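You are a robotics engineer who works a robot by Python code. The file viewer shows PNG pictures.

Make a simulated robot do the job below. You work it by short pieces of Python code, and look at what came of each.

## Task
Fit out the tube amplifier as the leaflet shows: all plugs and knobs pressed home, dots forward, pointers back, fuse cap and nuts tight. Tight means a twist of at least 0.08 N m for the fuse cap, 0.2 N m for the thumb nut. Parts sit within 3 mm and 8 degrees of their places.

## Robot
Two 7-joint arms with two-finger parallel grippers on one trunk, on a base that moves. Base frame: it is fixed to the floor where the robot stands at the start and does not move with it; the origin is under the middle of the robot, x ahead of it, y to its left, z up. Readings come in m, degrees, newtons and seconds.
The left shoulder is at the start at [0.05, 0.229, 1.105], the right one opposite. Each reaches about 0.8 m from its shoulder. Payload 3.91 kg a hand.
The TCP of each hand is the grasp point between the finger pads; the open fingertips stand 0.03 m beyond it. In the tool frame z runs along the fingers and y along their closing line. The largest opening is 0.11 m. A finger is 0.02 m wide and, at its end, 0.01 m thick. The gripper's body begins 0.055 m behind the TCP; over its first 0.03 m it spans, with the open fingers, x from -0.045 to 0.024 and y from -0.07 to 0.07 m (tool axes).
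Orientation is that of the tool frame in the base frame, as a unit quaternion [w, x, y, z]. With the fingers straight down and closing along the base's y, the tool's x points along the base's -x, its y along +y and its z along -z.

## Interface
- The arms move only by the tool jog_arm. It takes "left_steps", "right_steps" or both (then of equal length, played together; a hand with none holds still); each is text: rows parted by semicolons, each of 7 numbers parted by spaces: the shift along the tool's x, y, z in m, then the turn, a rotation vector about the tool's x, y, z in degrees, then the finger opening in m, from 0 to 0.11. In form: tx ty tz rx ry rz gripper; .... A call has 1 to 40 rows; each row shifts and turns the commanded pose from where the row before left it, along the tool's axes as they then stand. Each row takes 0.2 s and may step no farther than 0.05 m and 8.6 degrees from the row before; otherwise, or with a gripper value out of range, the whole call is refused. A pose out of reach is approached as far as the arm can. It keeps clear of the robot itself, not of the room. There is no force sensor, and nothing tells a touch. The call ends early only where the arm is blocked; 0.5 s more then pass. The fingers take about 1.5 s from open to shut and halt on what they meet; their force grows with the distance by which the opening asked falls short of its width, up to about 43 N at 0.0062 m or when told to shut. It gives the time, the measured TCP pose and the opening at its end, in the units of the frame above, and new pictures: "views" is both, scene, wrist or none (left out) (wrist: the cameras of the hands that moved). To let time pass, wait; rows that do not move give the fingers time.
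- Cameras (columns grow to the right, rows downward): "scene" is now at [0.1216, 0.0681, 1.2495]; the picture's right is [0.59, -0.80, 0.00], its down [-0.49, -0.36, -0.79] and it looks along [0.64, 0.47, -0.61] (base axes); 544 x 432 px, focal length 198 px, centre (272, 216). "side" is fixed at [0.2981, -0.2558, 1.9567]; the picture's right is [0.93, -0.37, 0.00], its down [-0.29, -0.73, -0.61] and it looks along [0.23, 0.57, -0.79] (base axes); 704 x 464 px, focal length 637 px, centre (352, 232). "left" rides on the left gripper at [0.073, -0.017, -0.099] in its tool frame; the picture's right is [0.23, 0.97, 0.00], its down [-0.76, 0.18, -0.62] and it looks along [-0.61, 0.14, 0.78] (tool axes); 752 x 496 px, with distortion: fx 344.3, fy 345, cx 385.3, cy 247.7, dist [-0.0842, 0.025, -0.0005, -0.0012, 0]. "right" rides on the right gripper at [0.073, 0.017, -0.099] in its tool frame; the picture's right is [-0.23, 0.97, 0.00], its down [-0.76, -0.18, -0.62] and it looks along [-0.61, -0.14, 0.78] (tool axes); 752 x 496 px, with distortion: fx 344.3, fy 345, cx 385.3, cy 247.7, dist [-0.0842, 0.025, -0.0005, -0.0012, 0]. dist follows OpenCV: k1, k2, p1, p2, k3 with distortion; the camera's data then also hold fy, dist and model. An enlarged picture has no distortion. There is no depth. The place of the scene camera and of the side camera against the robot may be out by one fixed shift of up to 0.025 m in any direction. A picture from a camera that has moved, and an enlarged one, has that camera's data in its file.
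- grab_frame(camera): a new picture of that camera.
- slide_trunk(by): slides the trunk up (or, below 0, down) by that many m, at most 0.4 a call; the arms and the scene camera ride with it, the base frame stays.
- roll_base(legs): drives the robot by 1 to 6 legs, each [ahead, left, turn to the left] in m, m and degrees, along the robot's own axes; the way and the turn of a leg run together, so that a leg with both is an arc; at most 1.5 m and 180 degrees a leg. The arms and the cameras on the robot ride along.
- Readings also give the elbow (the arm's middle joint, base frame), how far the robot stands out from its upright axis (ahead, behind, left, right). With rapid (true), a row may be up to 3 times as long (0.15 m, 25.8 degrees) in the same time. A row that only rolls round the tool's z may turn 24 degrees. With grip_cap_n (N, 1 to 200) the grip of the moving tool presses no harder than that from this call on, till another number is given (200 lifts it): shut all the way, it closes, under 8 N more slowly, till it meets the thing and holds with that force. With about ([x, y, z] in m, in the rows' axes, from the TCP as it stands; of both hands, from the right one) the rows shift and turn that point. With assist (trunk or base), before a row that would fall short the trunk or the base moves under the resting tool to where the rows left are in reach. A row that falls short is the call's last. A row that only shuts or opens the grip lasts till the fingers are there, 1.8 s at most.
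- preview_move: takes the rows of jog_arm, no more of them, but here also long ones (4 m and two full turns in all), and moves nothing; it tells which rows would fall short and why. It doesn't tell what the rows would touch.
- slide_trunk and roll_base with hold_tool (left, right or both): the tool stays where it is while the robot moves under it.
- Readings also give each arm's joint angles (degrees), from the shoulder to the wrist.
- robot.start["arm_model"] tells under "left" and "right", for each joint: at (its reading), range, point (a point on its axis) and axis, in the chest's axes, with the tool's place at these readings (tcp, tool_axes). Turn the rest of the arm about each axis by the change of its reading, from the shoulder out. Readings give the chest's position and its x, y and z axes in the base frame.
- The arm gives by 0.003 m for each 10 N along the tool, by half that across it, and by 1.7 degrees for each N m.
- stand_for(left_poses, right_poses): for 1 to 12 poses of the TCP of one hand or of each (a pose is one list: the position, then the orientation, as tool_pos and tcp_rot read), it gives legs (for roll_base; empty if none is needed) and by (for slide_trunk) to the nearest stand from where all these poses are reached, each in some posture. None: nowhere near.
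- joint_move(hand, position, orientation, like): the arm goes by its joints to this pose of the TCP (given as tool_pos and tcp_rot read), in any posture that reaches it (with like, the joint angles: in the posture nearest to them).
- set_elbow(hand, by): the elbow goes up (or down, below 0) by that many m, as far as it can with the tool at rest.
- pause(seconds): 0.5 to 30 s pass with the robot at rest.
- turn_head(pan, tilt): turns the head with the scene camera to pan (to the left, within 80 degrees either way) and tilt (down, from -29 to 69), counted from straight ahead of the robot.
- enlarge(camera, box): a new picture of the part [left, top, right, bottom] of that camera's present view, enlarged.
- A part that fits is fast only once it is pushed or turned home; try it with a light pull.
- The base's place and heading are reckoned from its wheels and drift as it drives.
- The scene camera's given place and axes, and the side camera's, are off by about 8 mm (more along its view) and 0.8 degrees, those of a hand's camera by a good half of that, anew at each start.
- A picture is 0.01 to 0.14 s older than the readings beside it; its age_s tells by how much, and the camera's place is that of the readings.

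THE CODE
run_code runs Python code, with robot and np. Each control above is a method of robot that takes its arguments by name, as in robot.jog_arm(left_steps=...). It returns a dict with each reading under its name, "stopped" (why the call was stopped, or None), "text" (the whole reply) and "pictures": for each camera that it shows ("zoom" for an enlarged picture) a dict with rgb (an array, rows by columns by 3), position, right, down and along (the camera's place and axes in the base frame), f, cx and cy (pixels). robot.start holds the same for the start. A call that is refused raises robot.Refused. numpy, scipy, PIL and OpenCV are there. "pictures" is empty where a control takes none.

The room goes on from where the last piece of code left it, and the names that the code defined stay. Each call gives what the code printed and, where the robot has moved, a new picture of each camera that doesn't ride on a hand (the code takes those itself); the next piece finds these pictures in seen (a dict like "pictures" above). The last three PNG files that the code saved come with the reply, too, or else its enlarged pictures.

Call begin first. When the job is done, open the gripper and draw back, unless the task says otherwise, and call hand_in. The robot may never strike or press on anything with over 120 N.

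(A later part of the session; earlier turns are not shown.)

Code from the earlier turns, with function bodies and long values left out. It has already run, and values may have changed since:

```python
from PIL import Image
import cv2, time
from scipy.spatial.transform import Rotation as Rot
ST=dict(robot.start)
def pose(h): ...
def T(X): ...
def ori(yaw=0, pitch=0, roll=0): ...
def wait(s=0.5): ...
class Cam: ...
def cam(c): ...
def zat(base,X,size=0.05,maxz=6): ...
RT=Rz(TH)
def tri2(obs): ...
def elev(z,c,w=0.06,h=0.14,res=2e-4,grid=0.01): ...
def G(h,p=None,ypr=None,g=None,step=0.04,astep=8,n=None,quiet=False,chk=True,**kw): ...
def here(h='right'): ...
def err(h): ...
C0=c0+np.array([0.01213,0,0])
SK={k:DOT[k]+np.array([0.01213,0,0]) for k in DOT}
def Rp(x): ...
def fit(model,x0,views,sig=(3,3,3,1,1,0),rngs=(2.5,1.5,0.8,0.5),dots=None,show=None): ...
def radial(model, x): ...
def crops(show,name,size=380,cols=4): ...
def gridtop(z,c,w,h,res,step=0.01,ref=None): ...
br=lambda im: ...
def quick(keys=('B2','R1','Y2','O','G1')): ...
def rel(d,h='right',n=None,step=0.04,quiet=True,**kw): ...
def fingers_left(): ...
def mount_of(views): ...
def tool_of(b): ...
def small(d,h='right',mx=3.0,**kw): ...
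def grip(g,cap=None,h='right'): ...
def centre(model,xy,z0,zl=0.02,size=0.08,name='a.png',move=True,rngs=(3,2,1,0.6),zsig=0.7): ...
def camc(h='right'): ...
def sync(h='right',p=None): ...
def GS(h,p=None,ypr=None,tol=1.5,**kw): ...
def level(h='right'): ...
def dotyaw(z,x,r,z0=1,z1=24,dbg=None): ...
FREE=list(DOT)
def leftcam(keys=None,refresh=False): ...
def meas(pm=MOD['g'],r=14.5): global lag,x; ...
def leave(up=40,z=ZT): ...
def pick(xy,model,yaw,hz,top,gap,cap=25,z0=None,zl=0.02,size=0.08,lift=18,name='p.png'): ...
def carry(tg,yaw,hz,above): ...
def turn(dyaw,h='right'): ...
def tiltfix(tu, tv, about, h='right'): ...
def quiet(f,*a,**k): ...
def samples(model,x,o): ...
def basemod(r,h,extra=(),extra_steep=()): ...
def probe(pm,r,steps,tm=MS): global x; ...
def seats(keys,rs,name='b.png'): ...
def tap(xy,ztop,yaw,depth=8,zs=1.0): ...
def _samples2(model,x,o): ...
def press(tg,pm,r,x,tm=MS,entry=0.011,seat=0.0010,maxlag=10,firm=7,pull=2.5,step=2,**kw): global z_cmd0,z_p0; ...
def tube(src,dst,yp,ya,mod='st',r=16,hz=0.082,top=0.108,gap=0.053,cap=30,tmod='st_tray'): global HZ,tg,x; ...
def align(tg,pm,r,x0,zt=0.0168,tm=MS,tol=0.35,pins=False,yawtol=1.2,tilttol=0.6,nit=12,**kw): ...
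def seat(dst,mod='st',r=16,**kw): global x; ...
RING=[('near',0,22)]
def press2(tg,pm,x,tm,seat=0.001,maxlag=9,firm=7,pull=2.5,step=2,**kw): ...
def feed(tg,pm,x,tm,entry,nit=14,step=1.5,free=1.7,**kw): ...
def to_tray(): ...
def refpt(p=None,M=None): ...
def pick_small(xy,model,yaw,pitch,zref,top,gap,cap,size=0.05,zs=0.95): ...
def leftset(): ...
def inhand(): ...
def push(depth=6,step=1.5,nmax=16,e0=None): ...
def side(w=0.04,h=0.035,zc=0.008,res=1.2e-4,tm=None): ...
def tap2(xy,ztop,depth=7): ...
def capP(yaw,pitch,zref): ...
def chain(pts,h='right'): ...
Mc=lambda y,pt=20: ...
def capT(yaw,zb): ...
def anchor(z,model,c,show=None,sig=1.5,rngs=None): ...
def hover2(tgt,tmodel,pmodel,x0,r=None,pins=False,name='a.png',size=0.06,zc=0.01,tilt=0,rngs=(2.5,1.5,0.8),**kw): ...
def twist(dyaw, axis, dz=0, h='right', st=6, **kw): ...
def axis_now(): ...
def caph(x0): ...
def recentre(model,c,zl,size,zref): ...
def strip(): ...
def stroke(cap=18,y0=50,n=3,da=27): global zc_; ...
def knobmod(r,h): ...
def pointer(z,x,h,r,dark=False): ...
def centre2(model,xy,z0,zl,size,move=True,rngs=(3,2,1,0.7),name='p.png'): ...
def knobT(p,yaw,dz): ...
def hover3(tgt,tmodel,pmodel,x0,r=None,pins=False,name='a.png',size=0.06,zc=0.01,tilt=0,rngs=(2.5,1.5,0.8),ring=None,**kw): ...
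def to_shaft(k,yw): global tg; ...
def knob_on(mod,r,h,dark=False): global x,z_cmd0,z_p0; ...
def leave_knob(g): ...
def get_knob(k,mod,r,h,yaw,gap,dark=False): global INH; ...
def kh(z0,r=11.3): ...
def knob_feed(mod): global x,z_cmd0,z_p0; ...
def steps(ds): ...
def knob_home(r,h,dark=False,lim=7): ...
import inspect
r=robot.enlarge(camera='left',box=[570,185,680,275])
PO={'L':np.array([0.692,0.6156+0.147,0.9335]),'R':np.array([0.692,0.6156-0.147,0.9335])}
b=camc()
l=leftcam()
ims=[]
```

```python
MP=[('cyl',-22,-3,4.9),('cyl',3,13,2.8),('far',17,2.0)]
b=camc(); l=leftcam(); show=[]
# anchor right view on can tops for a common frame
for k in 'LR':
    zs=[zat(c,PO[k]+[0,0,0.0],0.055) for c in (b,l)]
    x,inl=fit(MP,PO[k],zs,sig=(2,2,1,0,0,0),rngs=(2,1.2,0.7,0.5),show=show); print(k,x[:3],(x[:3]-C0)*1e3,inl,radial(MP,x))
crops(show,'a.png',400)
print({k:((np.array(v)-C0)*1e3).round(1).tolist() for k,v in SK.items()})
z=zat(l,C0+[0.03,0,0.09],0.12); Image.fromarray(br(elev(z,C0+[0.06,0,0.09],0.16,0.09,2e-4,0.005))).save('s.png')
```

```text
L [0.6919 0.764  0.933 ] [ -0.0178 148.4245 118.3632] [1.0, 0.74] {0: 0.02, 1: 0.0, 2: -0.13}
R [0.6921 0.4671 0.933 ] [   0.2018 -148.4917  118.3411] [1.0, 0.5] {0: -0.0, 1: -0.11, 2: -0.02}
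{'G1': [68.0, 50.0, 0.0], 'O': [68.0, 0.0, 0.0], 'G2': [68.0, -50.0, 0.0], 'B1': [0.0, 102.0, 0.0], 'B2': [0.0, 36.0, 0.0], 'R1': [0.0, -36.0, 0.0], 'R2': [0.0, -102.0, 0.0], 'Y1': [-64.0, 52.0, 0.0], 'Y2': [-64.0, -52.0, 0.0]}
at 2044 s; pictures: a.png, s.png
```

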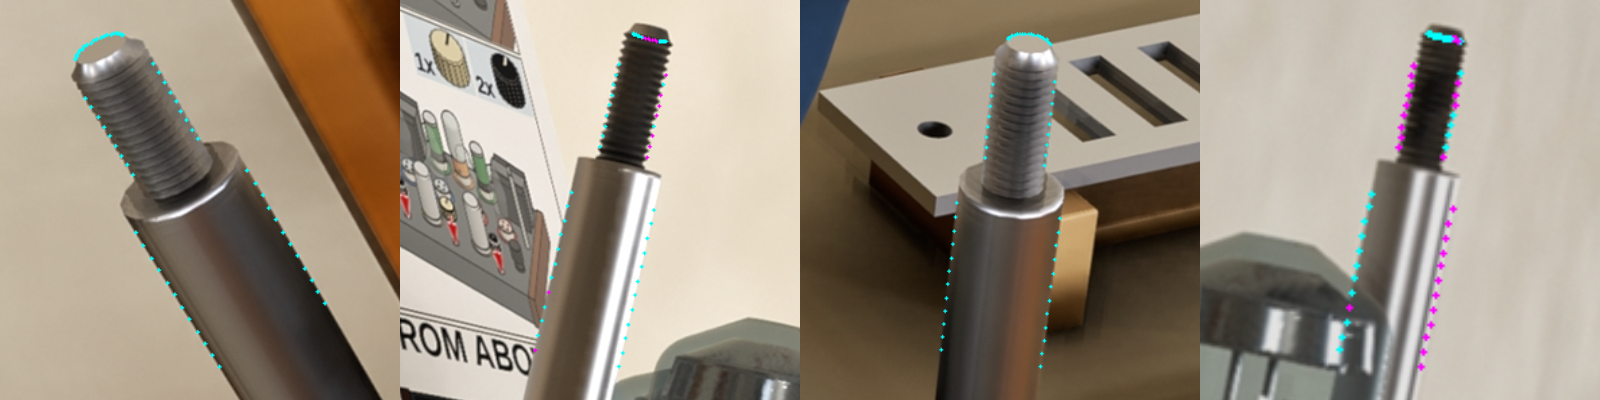

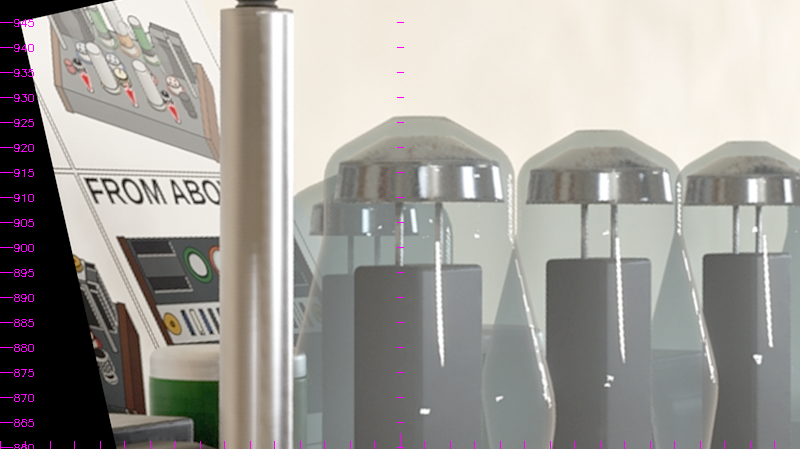

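```python
PO={'L':np.array([0.6919,0.6156+0.1485,0.9333]),'R':np.array([0.6919,0.6156-0.1485,0.9333])}
print(chain([((0.63,0.56,1.02),(0,0,0)),((0.72,0.38,1.02),(0,0,0)),((0.80,0.19,0.97),(0,0,0))]))
G('right',(0.63,0.56,1.02),(0,0,0),quiet=True); G('right',(0.72,0.38,1.02),quiet=True); G('right',(0.80,0.19,0.97),quiet=True); wait(.5)
print(ST['right_joint angles'],ST['left_joint angles'])
r=robot.slide_trunk(by=-0.10,hold_tool='both'); print(r['text'][:1500])
```

```text
(10, None)
[58.1, 100.2, -82.3, 94.8, -86.3, 65.9, -156.0] [80.1, 40.9, -124.2, 69.9, -12.5, 62.5, 57.4]
time: 2050.8
left_tool_pos: [0.3581, 1.023, 0.9131]
left_tcp_rot: [0.403, 0.479, 0.734, -0.266]
left_finger_gap: 0.1099
left_joint angles: [94.6, 47.7, -125.5, 82.9, -15.1, 63.4, 68.4]
left_elbow: [0.0435, 1.1082, 1.1655]
right_tool_pos: [0.7461, 0.3514, 0.9714]
right_tcp_rot: [-0.001, -0.104, 0.995, 0.0]
right_finger_gap: 0.0796
right_joint angles: [63.8, 104.8, -70.5, 98.0, -84.4, 83.3, -156.2]
right_elbow: [0.494, 0.1917, 1.1947]
trunk travel left (down, up): [-0.381, 0.122]
robot x, y, heading: [0.138, 0.5921, 41.8]
stands out: [0.548, 0.295, 0.519, 0.645]
chest position: [0.1384, 0.5913, 1.1617]
chest axes: [[0.7456, 0.6664, -0.0001], [-0.6664, 0.7456, 0.0], [0.0, 0.0, 1.0]]
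head pan, tilt: [-29.9, 42.0]
at 2051 s; pictures: scene, side
```

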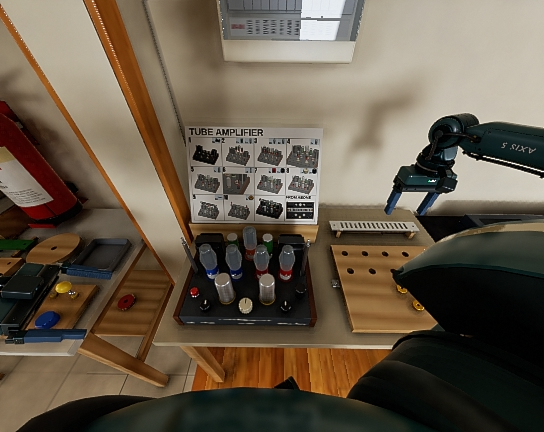

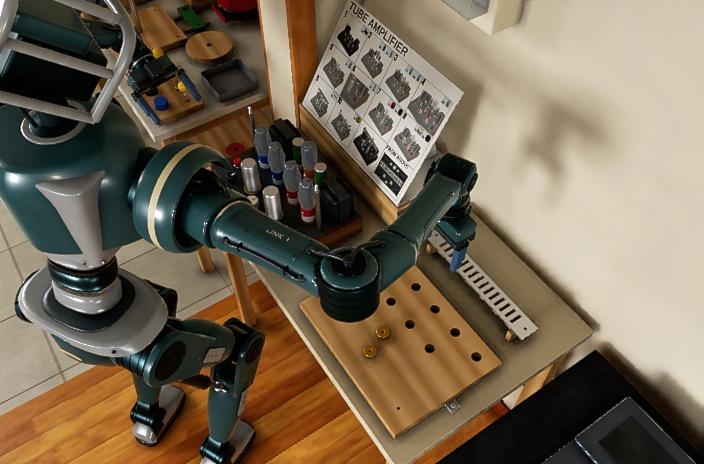

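```python
wait(.5); sync('right'); sync('left')
GS('right',(0.87,0.17,0.93),(0,0,0),g=0.11); b1=camc(); 
im=gridtop(b1,np.array([0.925,0.17,0.775]),0.38,0.12,3e-4,0.02); Image.fromarray(im).save('a.png'); Image.fromarray(b1.rgb).save('r.png'); print(ST['right_joint angles'])
```

```text
r at [0.87 0.17 0.93] first [-0.8 -1.9 -0.1] now [ 1.1  0.8 -1.1] [-0.   0.   0.1]
[61.5, 92.1, -70.7, 77.2, -87.0, 81.3, -165.1]
at 2054 s; pictures: scene, side, a.png, r.png
```

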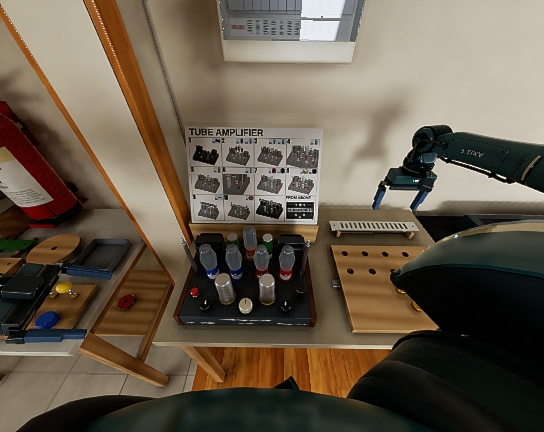

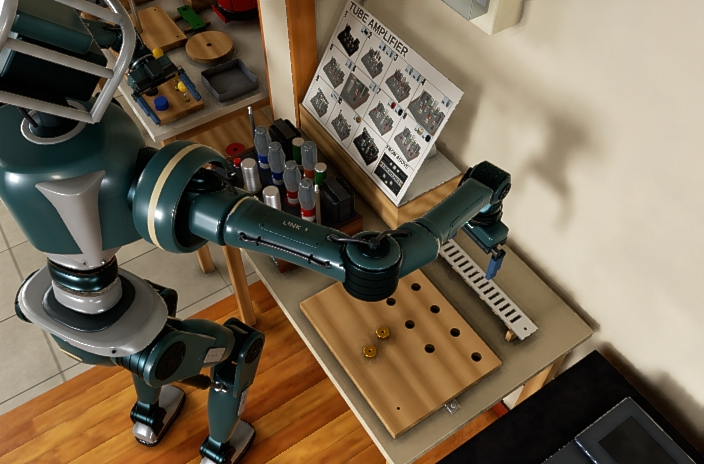

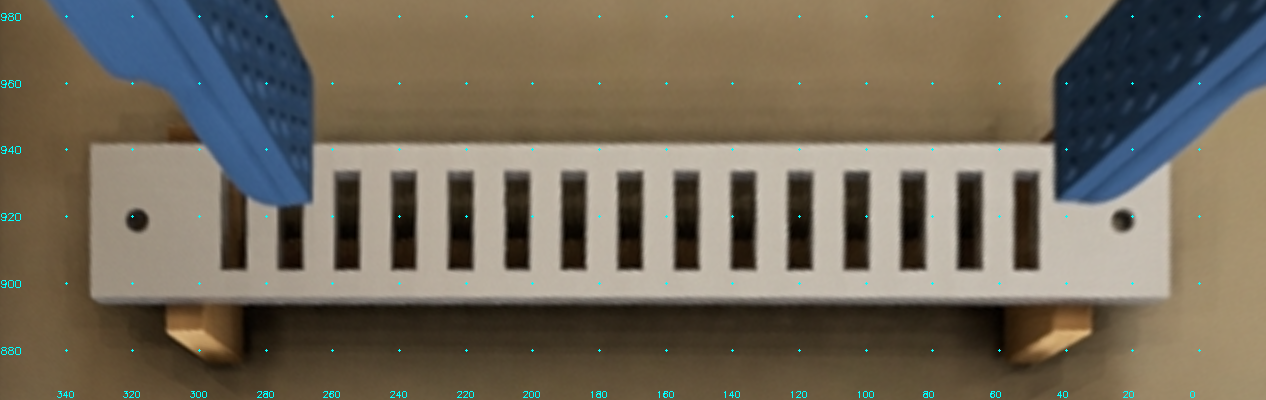

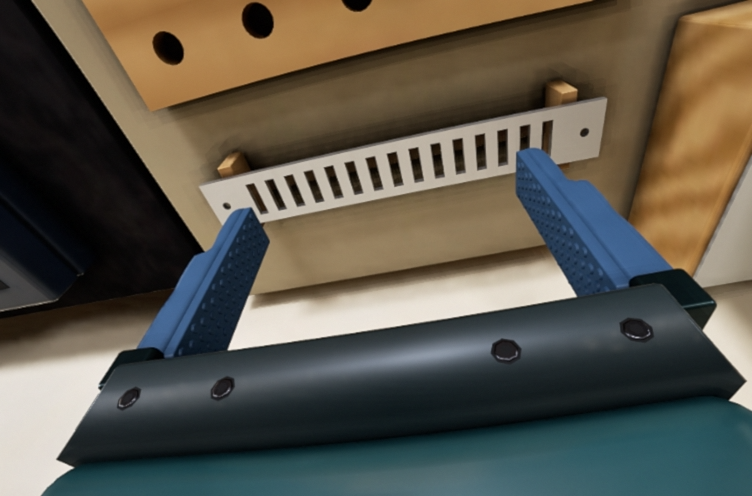

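```python
GS('right',(0.84,0.17,0.90),(0,10,0)); b2=camc(); ims=[];zs=[]
for X in ([0.919,0.3185,0.774],[0.919,0.171,0.774],[0.919,0.023,0.774]):
    z=zat(b2,np.array(X),0.075); zs.append(z); ims.append(np.rot90(z.rgb,2)[:,60:-60])
Image.fromarray(np.hstack(ims)).save('a.png')
Image.fromarray(np.hstack([gridtop(z,np.array(X),0.06,0.06,1.2e-4,0.005) for z,X in zip(zs,([0.919,0.3185,0.774],[0.919,0.171,0.774],[0.919,0.023,0.774]))])).save('b.png')
```

```text
r at [0.84 0.17 0.9 ] first [ 1.   1.8 -1.4] now [-1.2 -0.2  1.3] [-0.35  0.12  0.23]
at 2056 s; pictures: scene, side, a.png, b.png
```

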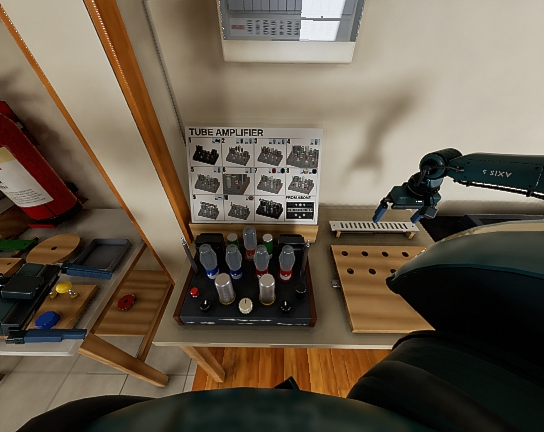

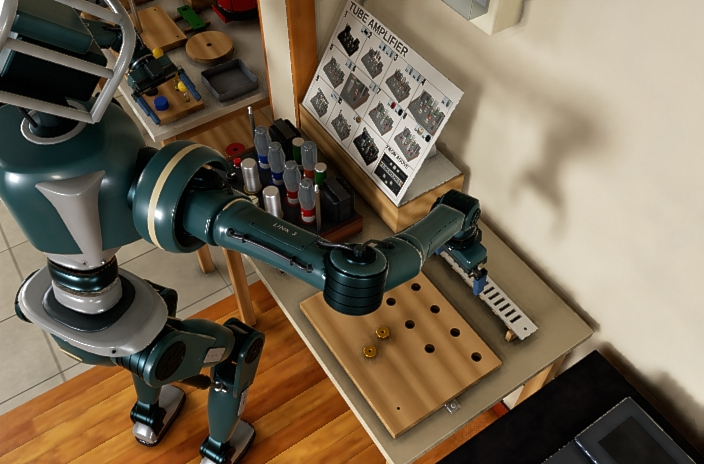

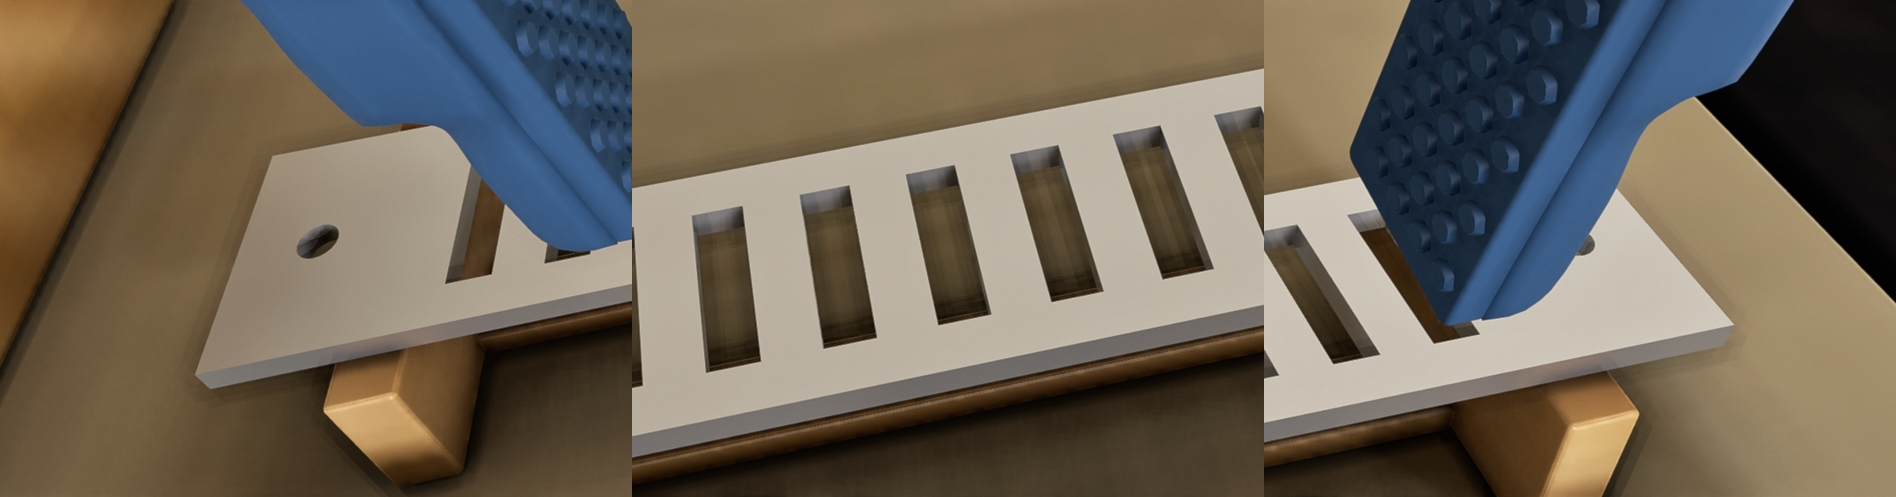

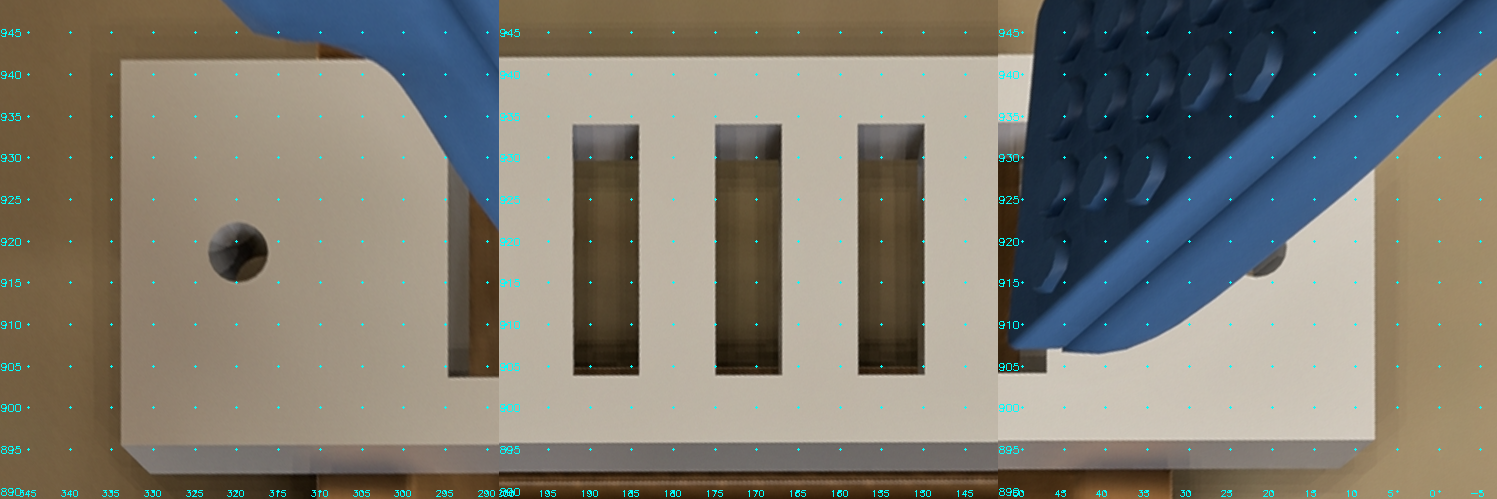

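```python
_samples_old=samples
def samples(model,x,o):
    if isinstance(model,list) and model[0][0]=='pts':
        P=np.vstack([m[1] for m in model]); Tn=np.vstack([m[2] for m in model]); return P,Tn,np.concatenate([[i]*len(m[1]) for i,m in enumerate(model)])
    return _samples_old(model,x,o)
def seg(a,b,n,m=0.12):
    a=np.array(a,float)/1e3;b=np.array(b,float)/1e3; t=np.linspace(m,1-m,n)[:,None]; return ('pts',a+(b-a)*t,np.tile((b-a)/np.linalg.norm(b-a),(n,1)))
def slots(idx,z=4):
    M=[]
    for i in idx:
        v=17*i; M+=[seg((-15,v-4,z),(15,v-4,z),5),seg((-15,v+4,z),(15,v+4,z),5),seg((-15,v-4,z),(-15,v+4,z),2,.3),seg((15,v-4,z),(15,v+4,z),2,.3)]
    return M
PL=np.array([0.9190,0.1708,0.7707,0,0,0.])
print(chain([((0.919,0.1708,0.87),(-90,0,0)),((0.919,0.1708,0.7927),(-90,0,0))]))
G('right',(0.89,0.17,0.90),(-90,0,0),g=0.06,quiet=True); wait(.5); sync(); GS('right',(0.919,0.1708,0.825)); print(ST['right_joint angles'])
def plate_r(x0,idx=range(-2,4),sig=(3,3,2,1,1,1),rngs=(2.5,1.5,0.8,0.5),size=0.075):
    b=camc(); z=zat(b,x0[:3]+[0,0.008,0],size); show=[]; x,inl=fit(slots(idx),x0,[z],sig=sig,rngs=rngs,show=show); Image.fromarray(z.ov).save('p.png'); plate_r.b=b; plate_r.z=z
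    p,M=tool_of(b); print('plate',x[:3],x[3:].round(2),inl,'from TCP mm',((x[:3]-p)*1e3).round(2),'tool rot',Rot.from_matrix(M@(RT.T@ori(-90,0)).T).as_rotvec(degrees=True).round(2)); plate_r.tool=(p,M)
    return x
x=plate_r(PL)
```

```text
(7, None)
r at [0.919  0.1708 0.825 ] first [ 1.8 -3.   0.3] now [ 1.9  0.9 -0.2] [-0.39  0.12  0.34]
[57.1, 75.7, -75.9, 53.6, -85.8, 71.0, -84.0]
plate [0.9197 0.1699 0.7708] [-0.27 -0.12  0.07] [0.82] from TCP mm [ -0.67  -1.78 -53.38] tool rot [-0.35  0.11  0.28]
at 2062 s; pictures: scene, side, p.png
```

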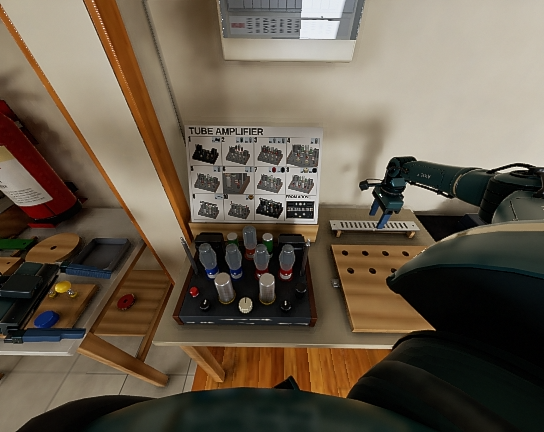

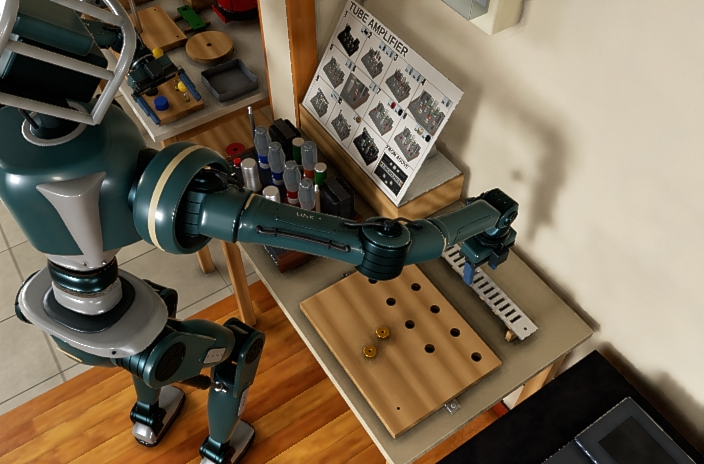

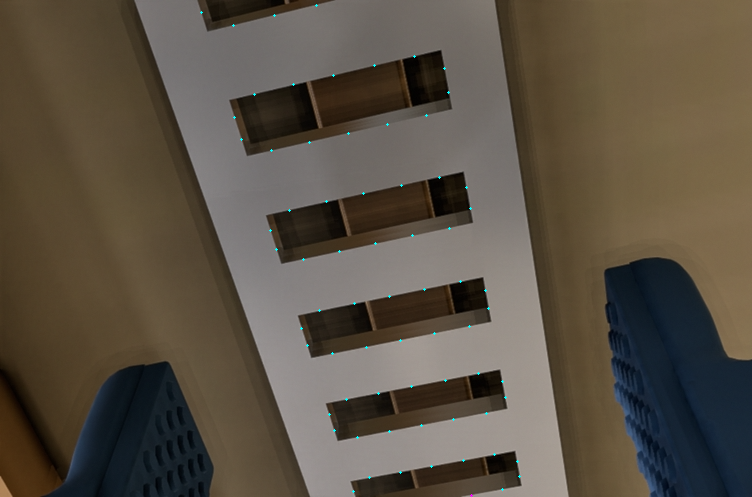

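```python
p,M=plate_r.tool; d=(x[:3]+[0,0,0.022]-p)*1e3; small([d[0],d[1],d[2]+12],mx=6); wait(.5); x=plate_r(x,size=0.085)
p,M=plate_r.tool; d=(x[:3]+[0,0,0.022]-p)*1e3; small(d); wait(.5); x=plate_r(x,size=0.085)
p,M=plate_r.tool; d=(x[:3]+[0,0,0.022]-p)*1e3
if np.abs(d).max()>1.0: small(d); wait(.5); x=plate_r(x,size=0.085)
grip(0.0,42); x=plate_r(x,size=0.085); print(err('right'))
```

```text
plate [0.918  0.1706 0.7715] [-0.22 -0.28  0.1 ] [0.92] from TCP mm [  1.63  -0.62 -33.19] tool rot [-0.34  0.08  0.31]
plate [0.9191 0.1705 0.7706] [-0.14 -0.27  0.06] [0.92] from TCP mm [  0.84   1.08 -21.98] tool rot [-0.35  0.08  0.29]
plate [0.9181 0.1703 0.7717] [-0.12 -0.25  0.09] [0.92] from TCP mm [  0.81   0.08 -22.1 ] tool rot [-0.33  0.04  0.31]
gap 0.0452
plate [0.9171 0.1704 0.7718] [-0.1  -0.24  0.22] [0.92] from TCP mm [ -0.2    0.06 -22.14] tool rot [-0.33  0.03  0.31]
(array([-3.6,  0.8, -0.2]), array([-0.39,  0.12,  0.34]))
at 2070 s; pictures: scene, side, p.png
```

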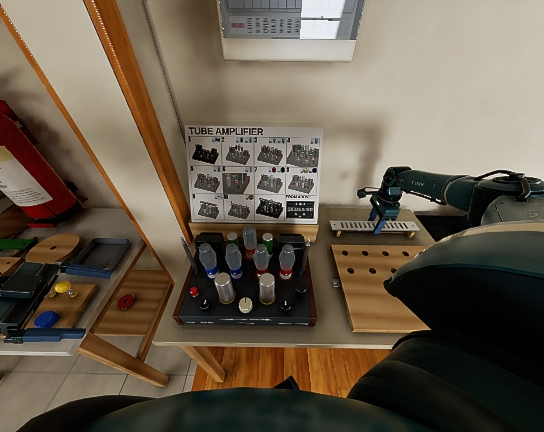

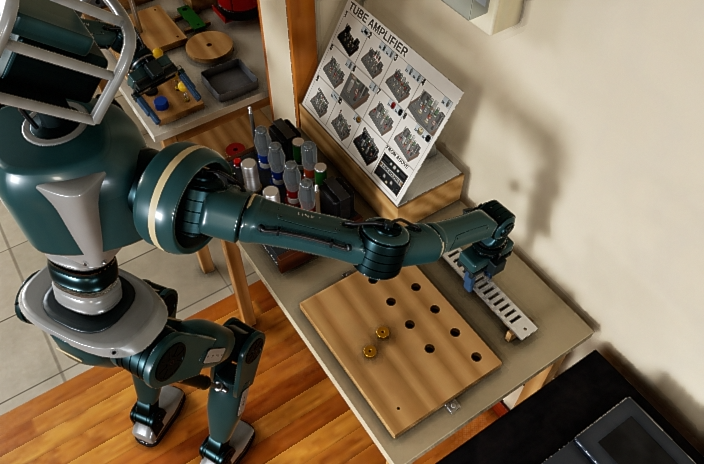

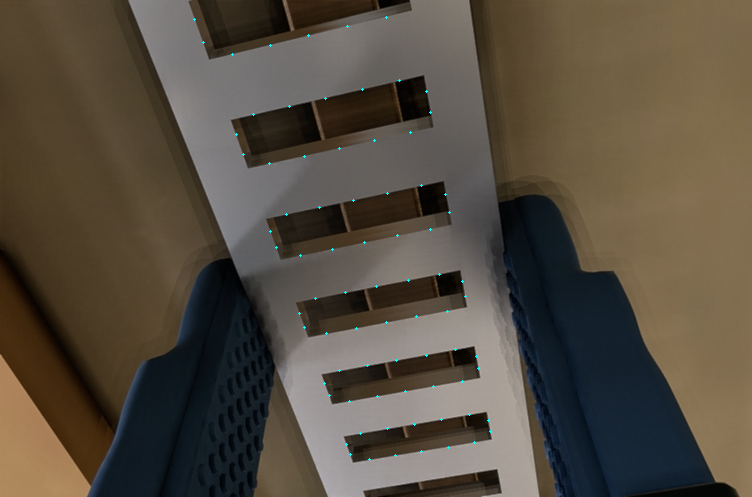

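```python
small((0,0,9)); G('right',here()+[0,0,0.05],quiet=True,step=0.015); wait(.5)
x0=x.copy(); x0[:3]=T(pose('right')[0])+[0,0,-0.022]; x=plate_r(x0,size=0.085); print(err('right'))
print(chain([((0.80,0.18,0.92),(-90,0,0)),((0.73,0.20,1.01),(-90,0,0)),((0.71,0.40,1.01),(-90,0,0)),((0.692,0.6156,1.01),(-90,0,0)),((0.692,0.6156,0.95),(-90,0,0))]))
```

```text
plate [0.9172 0.1721 0.8307] [-0.05 -0.12  0.21] [0.92] from TCP mm [ -0.19   0.12 -22.12] tool rot [-0.28  0.08  0.28]
(array([-3.4,  2.5, -0.6]), array([-0.39,  0.12,  0.34]))
(14, None)
at 2073 s; pictures: scene, side, p.png
```

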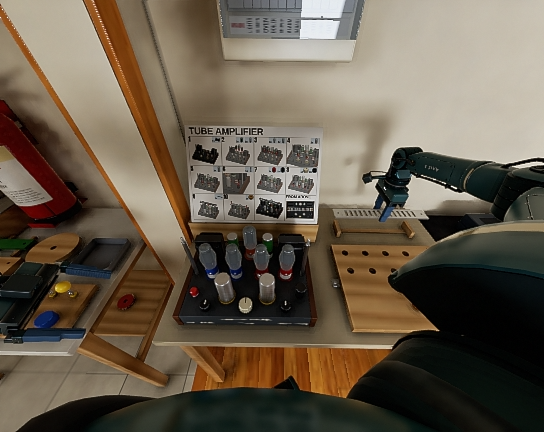

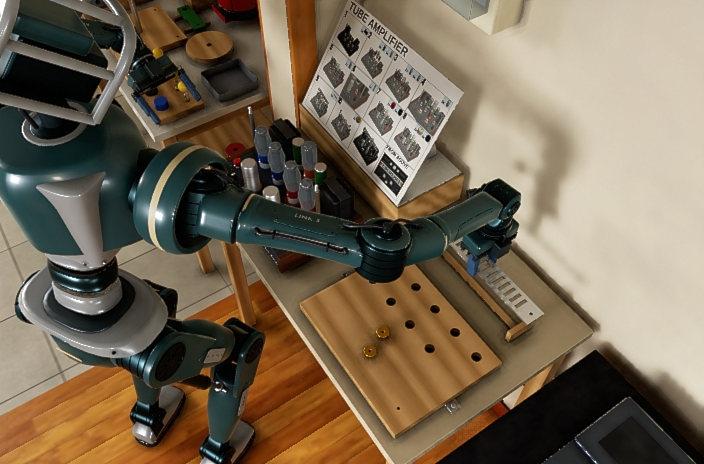

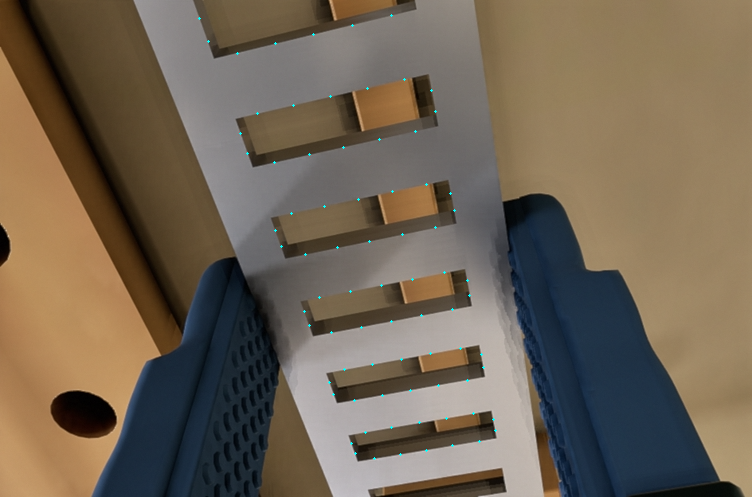

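```python
sync()
for p in [(0.80,0.18,0.92),(0.73,0.20,1.01),(0.71,0.40,1.01),(0.692,0.6156,1.01)]:
    G('right',p,quiet=True,step=0.025)
wait(.5); sync(); GS('right',(0.6919,0.6156,0.997)); print(ST['right_joint angles'])
x0=x.copy(); x0[:3]=T(pose('right')[0])+[0,0,-0.022]; x=plate_r(x0,size=0.085)
l=leftset(); Image.fromarray(np.ascontiguousarray(np.rot90(l.rgb,2))).save('l.png')
```

```text
r at [0.6919 0.6156 0.997 ] first [0.5 0.1 0. ] now [0.5 0.1 0. ] [0.09 0.07 0.18]
[80.7, 43.5, -74.1, 114.0, -92.4, 101.2, 9.0]
plate [0.6921 0.6159 0.9747] [0.34 0.02 0.06] [0.9] from TCP mm [ -0.19   0.3  -22.11] tool rot [0.07 0.06 0.12]
at 2083 s; pictures: scene, side, p.png, l.png
```

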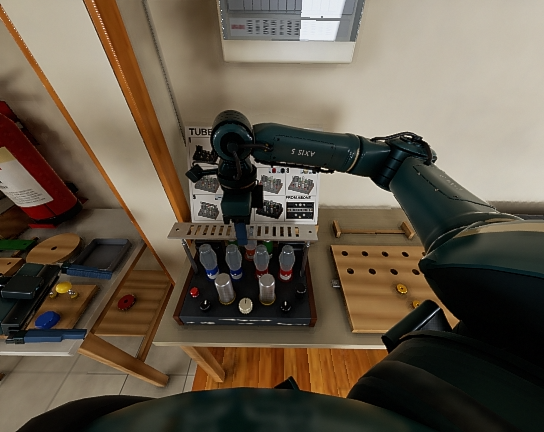

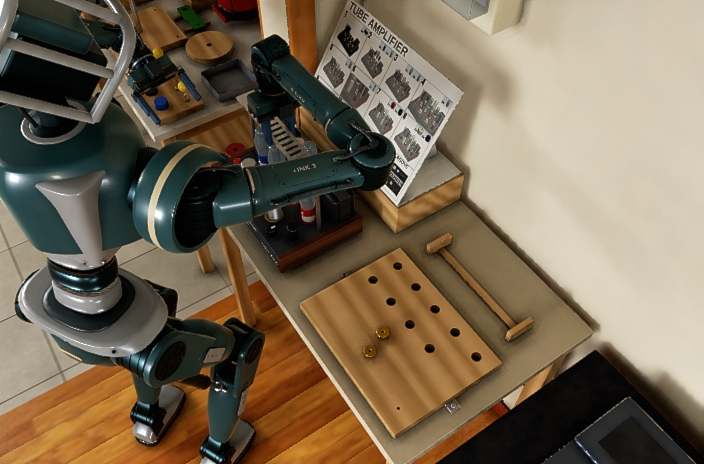

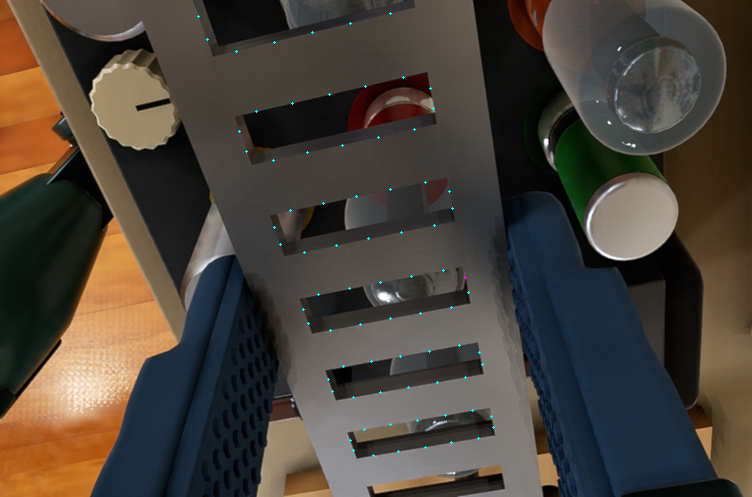

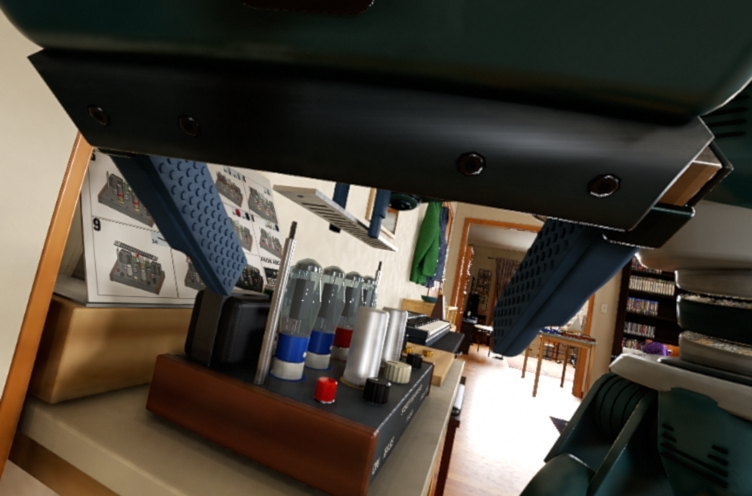

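```python
small((0,0,-18.5),mx=5); wait(.5); print(err('right'))
x0=x.copy(); x0[:3]=T(pose('right')[0])+[0,0,-0.022]; x=plate_r(x0,size=0.085)
MP=[('cyl',-22,-3,4.9),('cyl',3,13,2.8)]
l=leftcam(); s=cam('scene'); ims=[]
for k in 'LR':
    z=zat(l,PO[k]+[0,0,0.015],0.06); ims.append(br(elev(z,PO[k]+[0,0,0.012],0.07,0.05,1e-4,0.005)))
Image.fromarray(np.hstack(ims)).save('a.png'); ims=[]
for k in 'LR':
    z=zat(s,PO[k]+[0,0,0.015],0.06); z.ov=z.rgb.copy(); uv=z.proj(PO[k]+[0,0,-0.02]); cv2.circle(z.ov,(int(uv[0]),int(uv[1])),2,(255,0,255),-1); ims.append(z.ov)
Image.fromarray(np.hstack(ims)).save('b.png'); print(s.o)
```

```text
(array([-0.1,  1.4,  1.1]), array([0.09, 0.07, 0.18]))
plate [0.6915 0.6169 0.9569] [ 0.41 -0.06  0.1 ] [0.89] from TCP mm [ -0.17   0.33 -22.11] tool rot [0.14 0.03 0.15]
[0.393  0.5656 1.2978]
at 2085 s; pictures: scene, side, p.png, a.png, b.png
```

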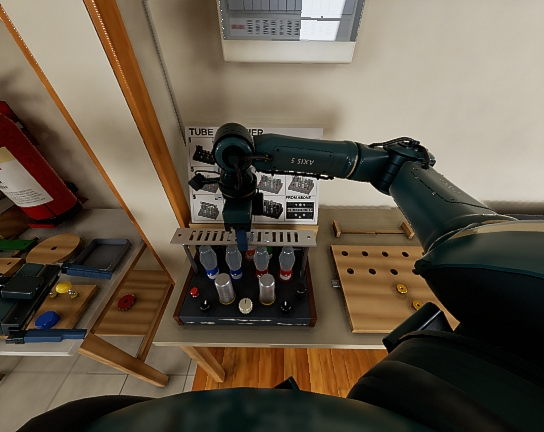

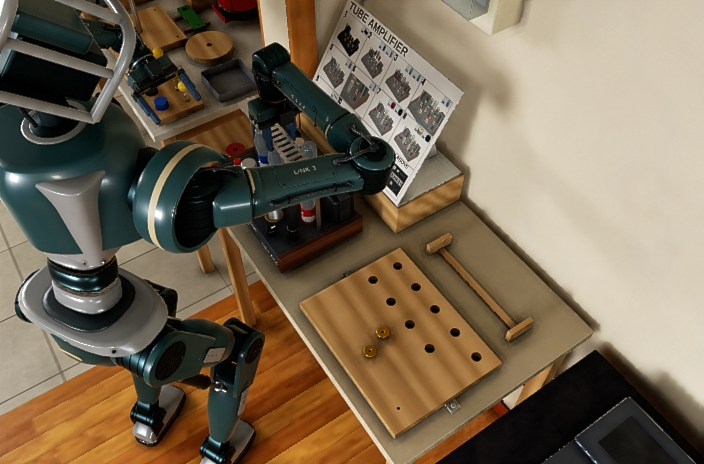

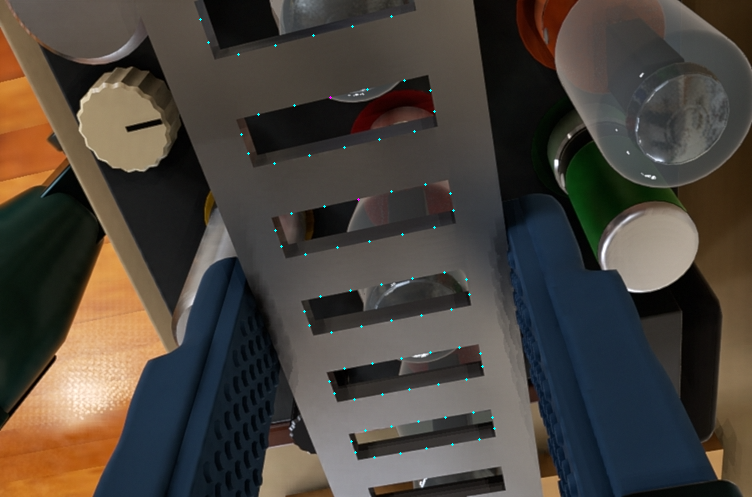

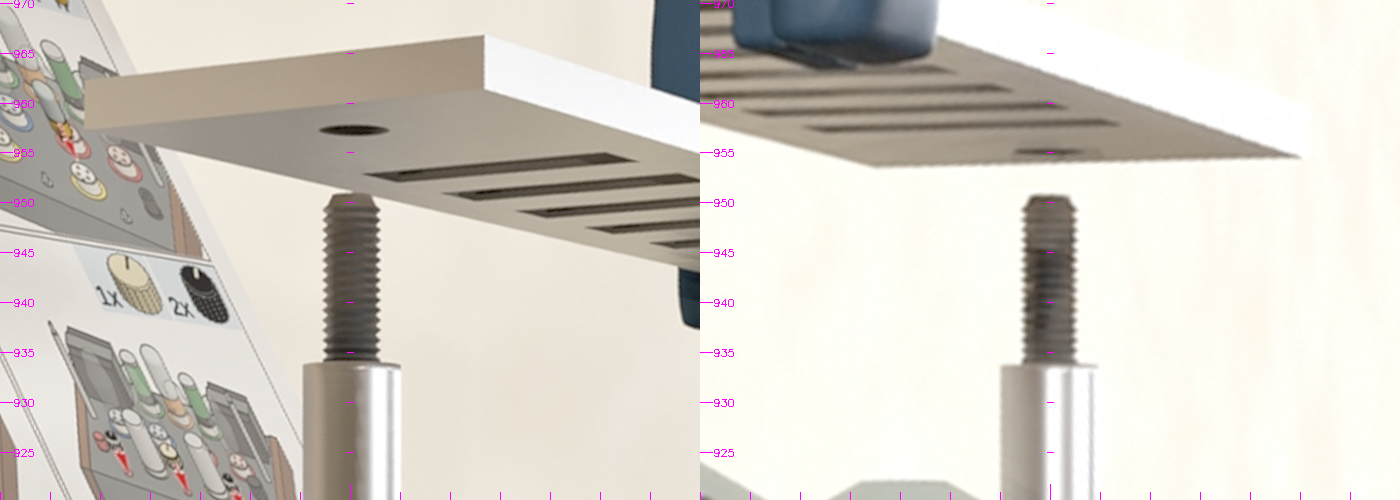

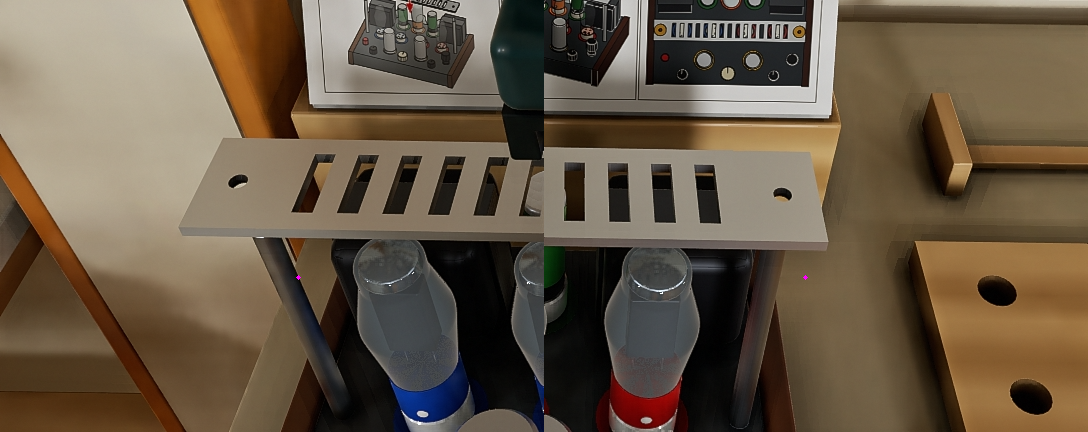

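```python
SOFF=np.zeros(3)
def circ(r,z,n=24,c=(0,0)):
    a=np.arange(n)*2*np.pi/n; return ('pts',np.c_[c[0]+r*np.cos(a),c[1]+r*np.sin(a),np.full(n,z)]/1e3,np.c_[-np.sin(a),np.cos(a),np.zeros(n)])
s=cam('scene'); ims=[]; ZS={}
for k in 'LR':
    z=zat(s,PO[k]+[0,0,-0.03],0.06); ZS[k]=z
    im,X=z.warp(PO[k]+[0,0.0,-0.04],(0,-1,0),(0,0,-1),0.08,0.19,2e-4); ims.append(br(im))
Image.fromarray(np.hstack(ims)).save('b.png')
```

```text
at 2085 s; pictures: b.png
```

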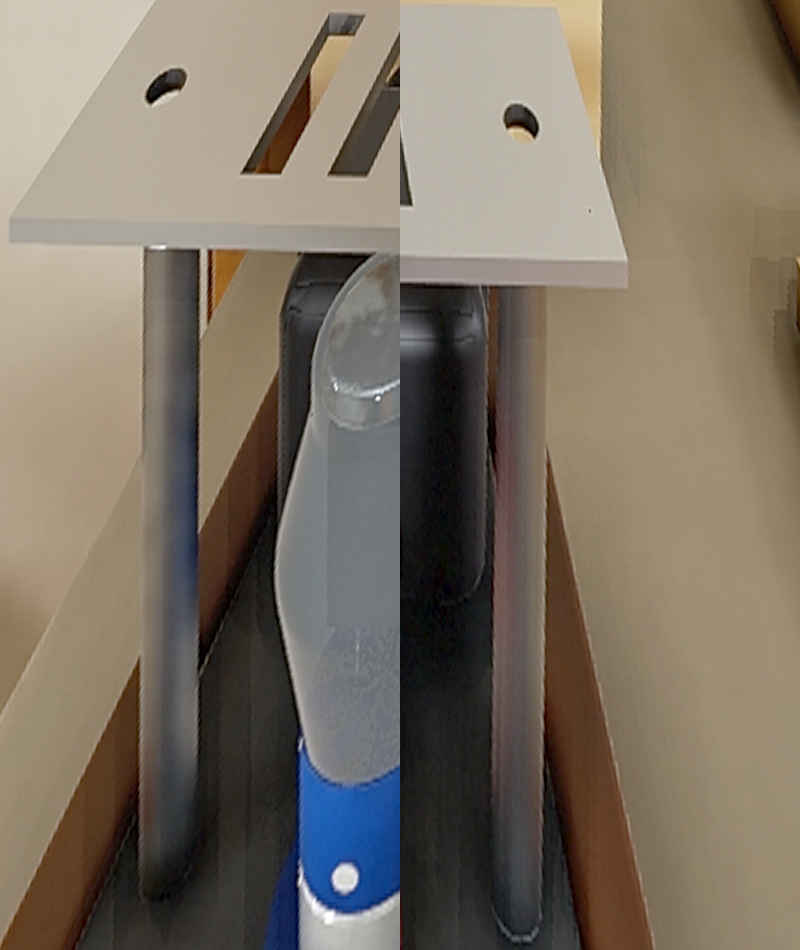

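```python
PST=[('cyl',-115,-88,4.9),('cyl',-86,-60,4.9),('cyl',-58,-32,4.9)]
SO={}
def scene_cal():
    s=cam('scene')
    for k,dv in(('L',0.006),('R',0.016)):
        z=zat(s,PO[k]+[0,0,-0.03],0.06); show=[]
        x,inl=fit(PST,PO[k]+[0,dv,0],[z],sig=(0,3,0,1,0,0),rngs=(2,1.2,0.7,0.5),show=show); SO[k]=x; print(k,x,inl)
scene_cal()
def hole_s(k,guess,s):
    z=zat(s,PO[k]+[0,0,-0.03],0.06); x,i0=fit(PST,SO[k],[z],sig=(0,.5,0,.1,0,0),rngs=(0.8,0.5)); 
    g=np.array(guess)+[0,SO[k][1]-PO[k][1],SO.get('z'+k,0)+0.004]
    h,inl=fit([circ(3.5,0)],g,[z],sig=(0,2,3,0,0,0),rngs=(2.0,1.2,0.7,0.5),show=SHOW)
    ax=x[:3]+Rp(x)@[0,0,h[2]-x[2]]; hole_s.h=h
    return (h[1]-ax[1])*1e3,inl[0]
def hole_l(k,guess,l):
    z=zat(l,PO[k]+[0,0,0.015],0.06); anchor(z,[('cyl',-12,-2,4.9),('cyl',3,9,2.8)],PO[k],SHOW)
    im,X=None,None; c=np.array(guess); d=c-z.o; d[2]=0; d/=np.linalg.norm(d); ex=np.array([d[1],-d[0],0])
    c=np.r_[PO[k][:2],guess[2]]; im,X=z.warp(c,ex,(0,0,-1),0.013,0.005,5e-5); g=cv2.GaussianBlur(im.astype(np.float32).mean(2),(0,0),1.5)
    hole_l.im=im; return im,ex
SHOW=[]; s=cam('scene')
SO['zL']=0.0085; SO['zR']=0.0015
for k in 'LR':
    g=x[:3]+Rp(x)@[0,0.1485 if k=='L' else -0.1485,0]; print(k,(g-PO[k])*1e3,hole_s(k,g,s),hole_s.h[2]-g[2]-0.004)
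crops(SHOW,'a.png',300)
```

```text
L [0.6919 0.7701 0.9333 0.1352 0.     0.    ] [0.72]
R [0.6919 0.4824 0.9333 0.6661 0.     0.    ] [0.9]
L [-0.632   1.2759 24.6879] (np.float64(0.6690055271787454), 0.58) 0.009463685061850805
R [-0.0964  1.284  22.5611] (np.float64(1.012220012028664), 0.62) 0.003866098891646356
at 2085 s; pictures: a.png
```

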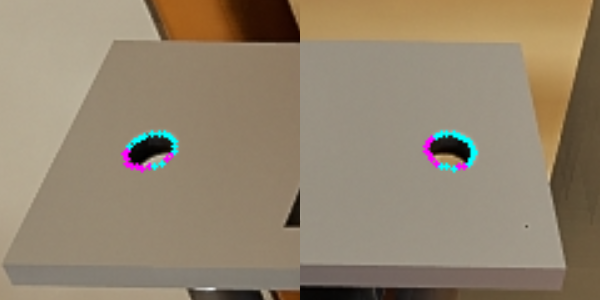

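```python
def lat_l(k,guess,l):
    im,ex=hole_l(k,guess,l); g=cv2.GaussianBlur(im.astype(np.float32).mean(2),(0,0),1.5); H,Wd=g.shape
    g=g[20:-20]; bg=np.median(g); w=np.clip(bg-g-0.5*(bg-g.min()),0,None); xs=(np.arange(Wd)-(Wd-1)/2)*0.05; prof=w.max(0)>0
    return float((xs[prof].min()+xs[prof].max())/2),float(xs[prof].max()-xs[prof].min()),ex
def plate_meas(left=True):
    global x,SHOW
    x0=x.copy(); x0[:3]=T(pose('right')[0])+[0,0,-0.022]; x=quiet(plate_r,x0,size=0.085); SHOW=[]; s=cam('scene'); l=leftcam()
    E={k:x[:3]+Rp(x)@[0,0.1485 if k=='L' else -0.1485,0] for k in 'LR'}
    sv={k:hole_s(k,E[k],s)[0] for k in 'LR'}; dy=np.radians(0.13)*148.5
    A=[[-0.663,1],[0.33,1],[1,0],[0,1]]; B=[sv['L']-0.663*dy,sv['R']-0.33*dy,(x[0]-C0[0])*1e3,(x[1]-C0[1])*1e3]; Wt=[1/.3,1/.3,1/.7,1/.7]; lt=None
    if left:
        lt=lat_l('L',E['L'],l); ex=lt[2]
        if 4.5<lt[1]<8: A.append([ex[0],ex[1]]); B.append(lt[0]+ex[0]*dy); Wt.append(1/.15)
    Wt=np.array(Wt); d=np.linalg.lstsq(np.array(A)*Wt[:,None],np.array(B)*Wt,rcond=None)[0]
    hs=[(E[k][2]-PO[k][2])*1e3 for k in 'LR']
    print('d',d.round(2),'rcam',np.round(B[2:4],1),'scene %.2f %.2f'%(sv['L'],sv['R']),'left',None if lt is None else np.round(lt[:2],2),'h L,R',np.round(hs,1),'ang',x[3:].round(2),'err',err('right')[0])
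    return d,hs
def endviews():
    l=leftcam(); ims=[]
    for k in 'LR':
        z=zat(l,PO[k]+[0,0,0.012],0.06); ims.append(br(elev(z,PO[k]+[0,0,0.010],0.06,0.04,1e-4,0.005)))
    Image.fromarray(np.hstack(ims)).save('a.png')
SO['zL']=0.0094; SO['zR']=0.0038
d,hs=plate_meas()
for i in range(4):
    dz=-np.clip(min(hs)-19.0,0,2.0)
    if np.hypot(*d)<0.45 and dz>-0.7: break
    small([-0.8*d[0],-0.8*d[1],dz]); wait(.5); d,hs=plate_meas()
endviews()
```

```text
d [-0.5   0.51] rcam [-0.4  1.3] scene 0.66 1.01 left [0.57 6.6 ] h L,R [24.7 22.6] ang [ 0.41 -0.07  0.1 ] err [-0.1  1.4  1.1]
d [0.41 0.86] rcam [-0.4  1.4] scene 0.62 1.20 left [-0.43  3.5 ] h L,R [22.1 19.8] ang [ 0.44 -0.11  0.09] err [-1.2  2.4  0. ]
d [-0.3  -0.33] rcam [-0.4  0.8] scene -0.36 0.21 left [0.85 6.65] h L,R [22.5 20.3] ang [ 0.43 -0.13  0.12] err [-0.1  1.9  1.8]
d [0.36 0.88] rcam [-0.2  1.4] scene 0.73 1.15 left [2.18 8.6 ] h L,R [20. 18.] ang [ 0.4  -0.04  0.11] err [-1.3  2.4  1. ]
d [ 0.04 -0.29] rcam [-1.9  0.1] scene -0.66 0.46 left [0.48 5.1 ] h L,R [19.1 17.2] ang [ 0.36 -0.05  0.15] err [-2.6  1.3 -1.8]
at 2090 s; pictures: scene, side, p.png, a.png
```

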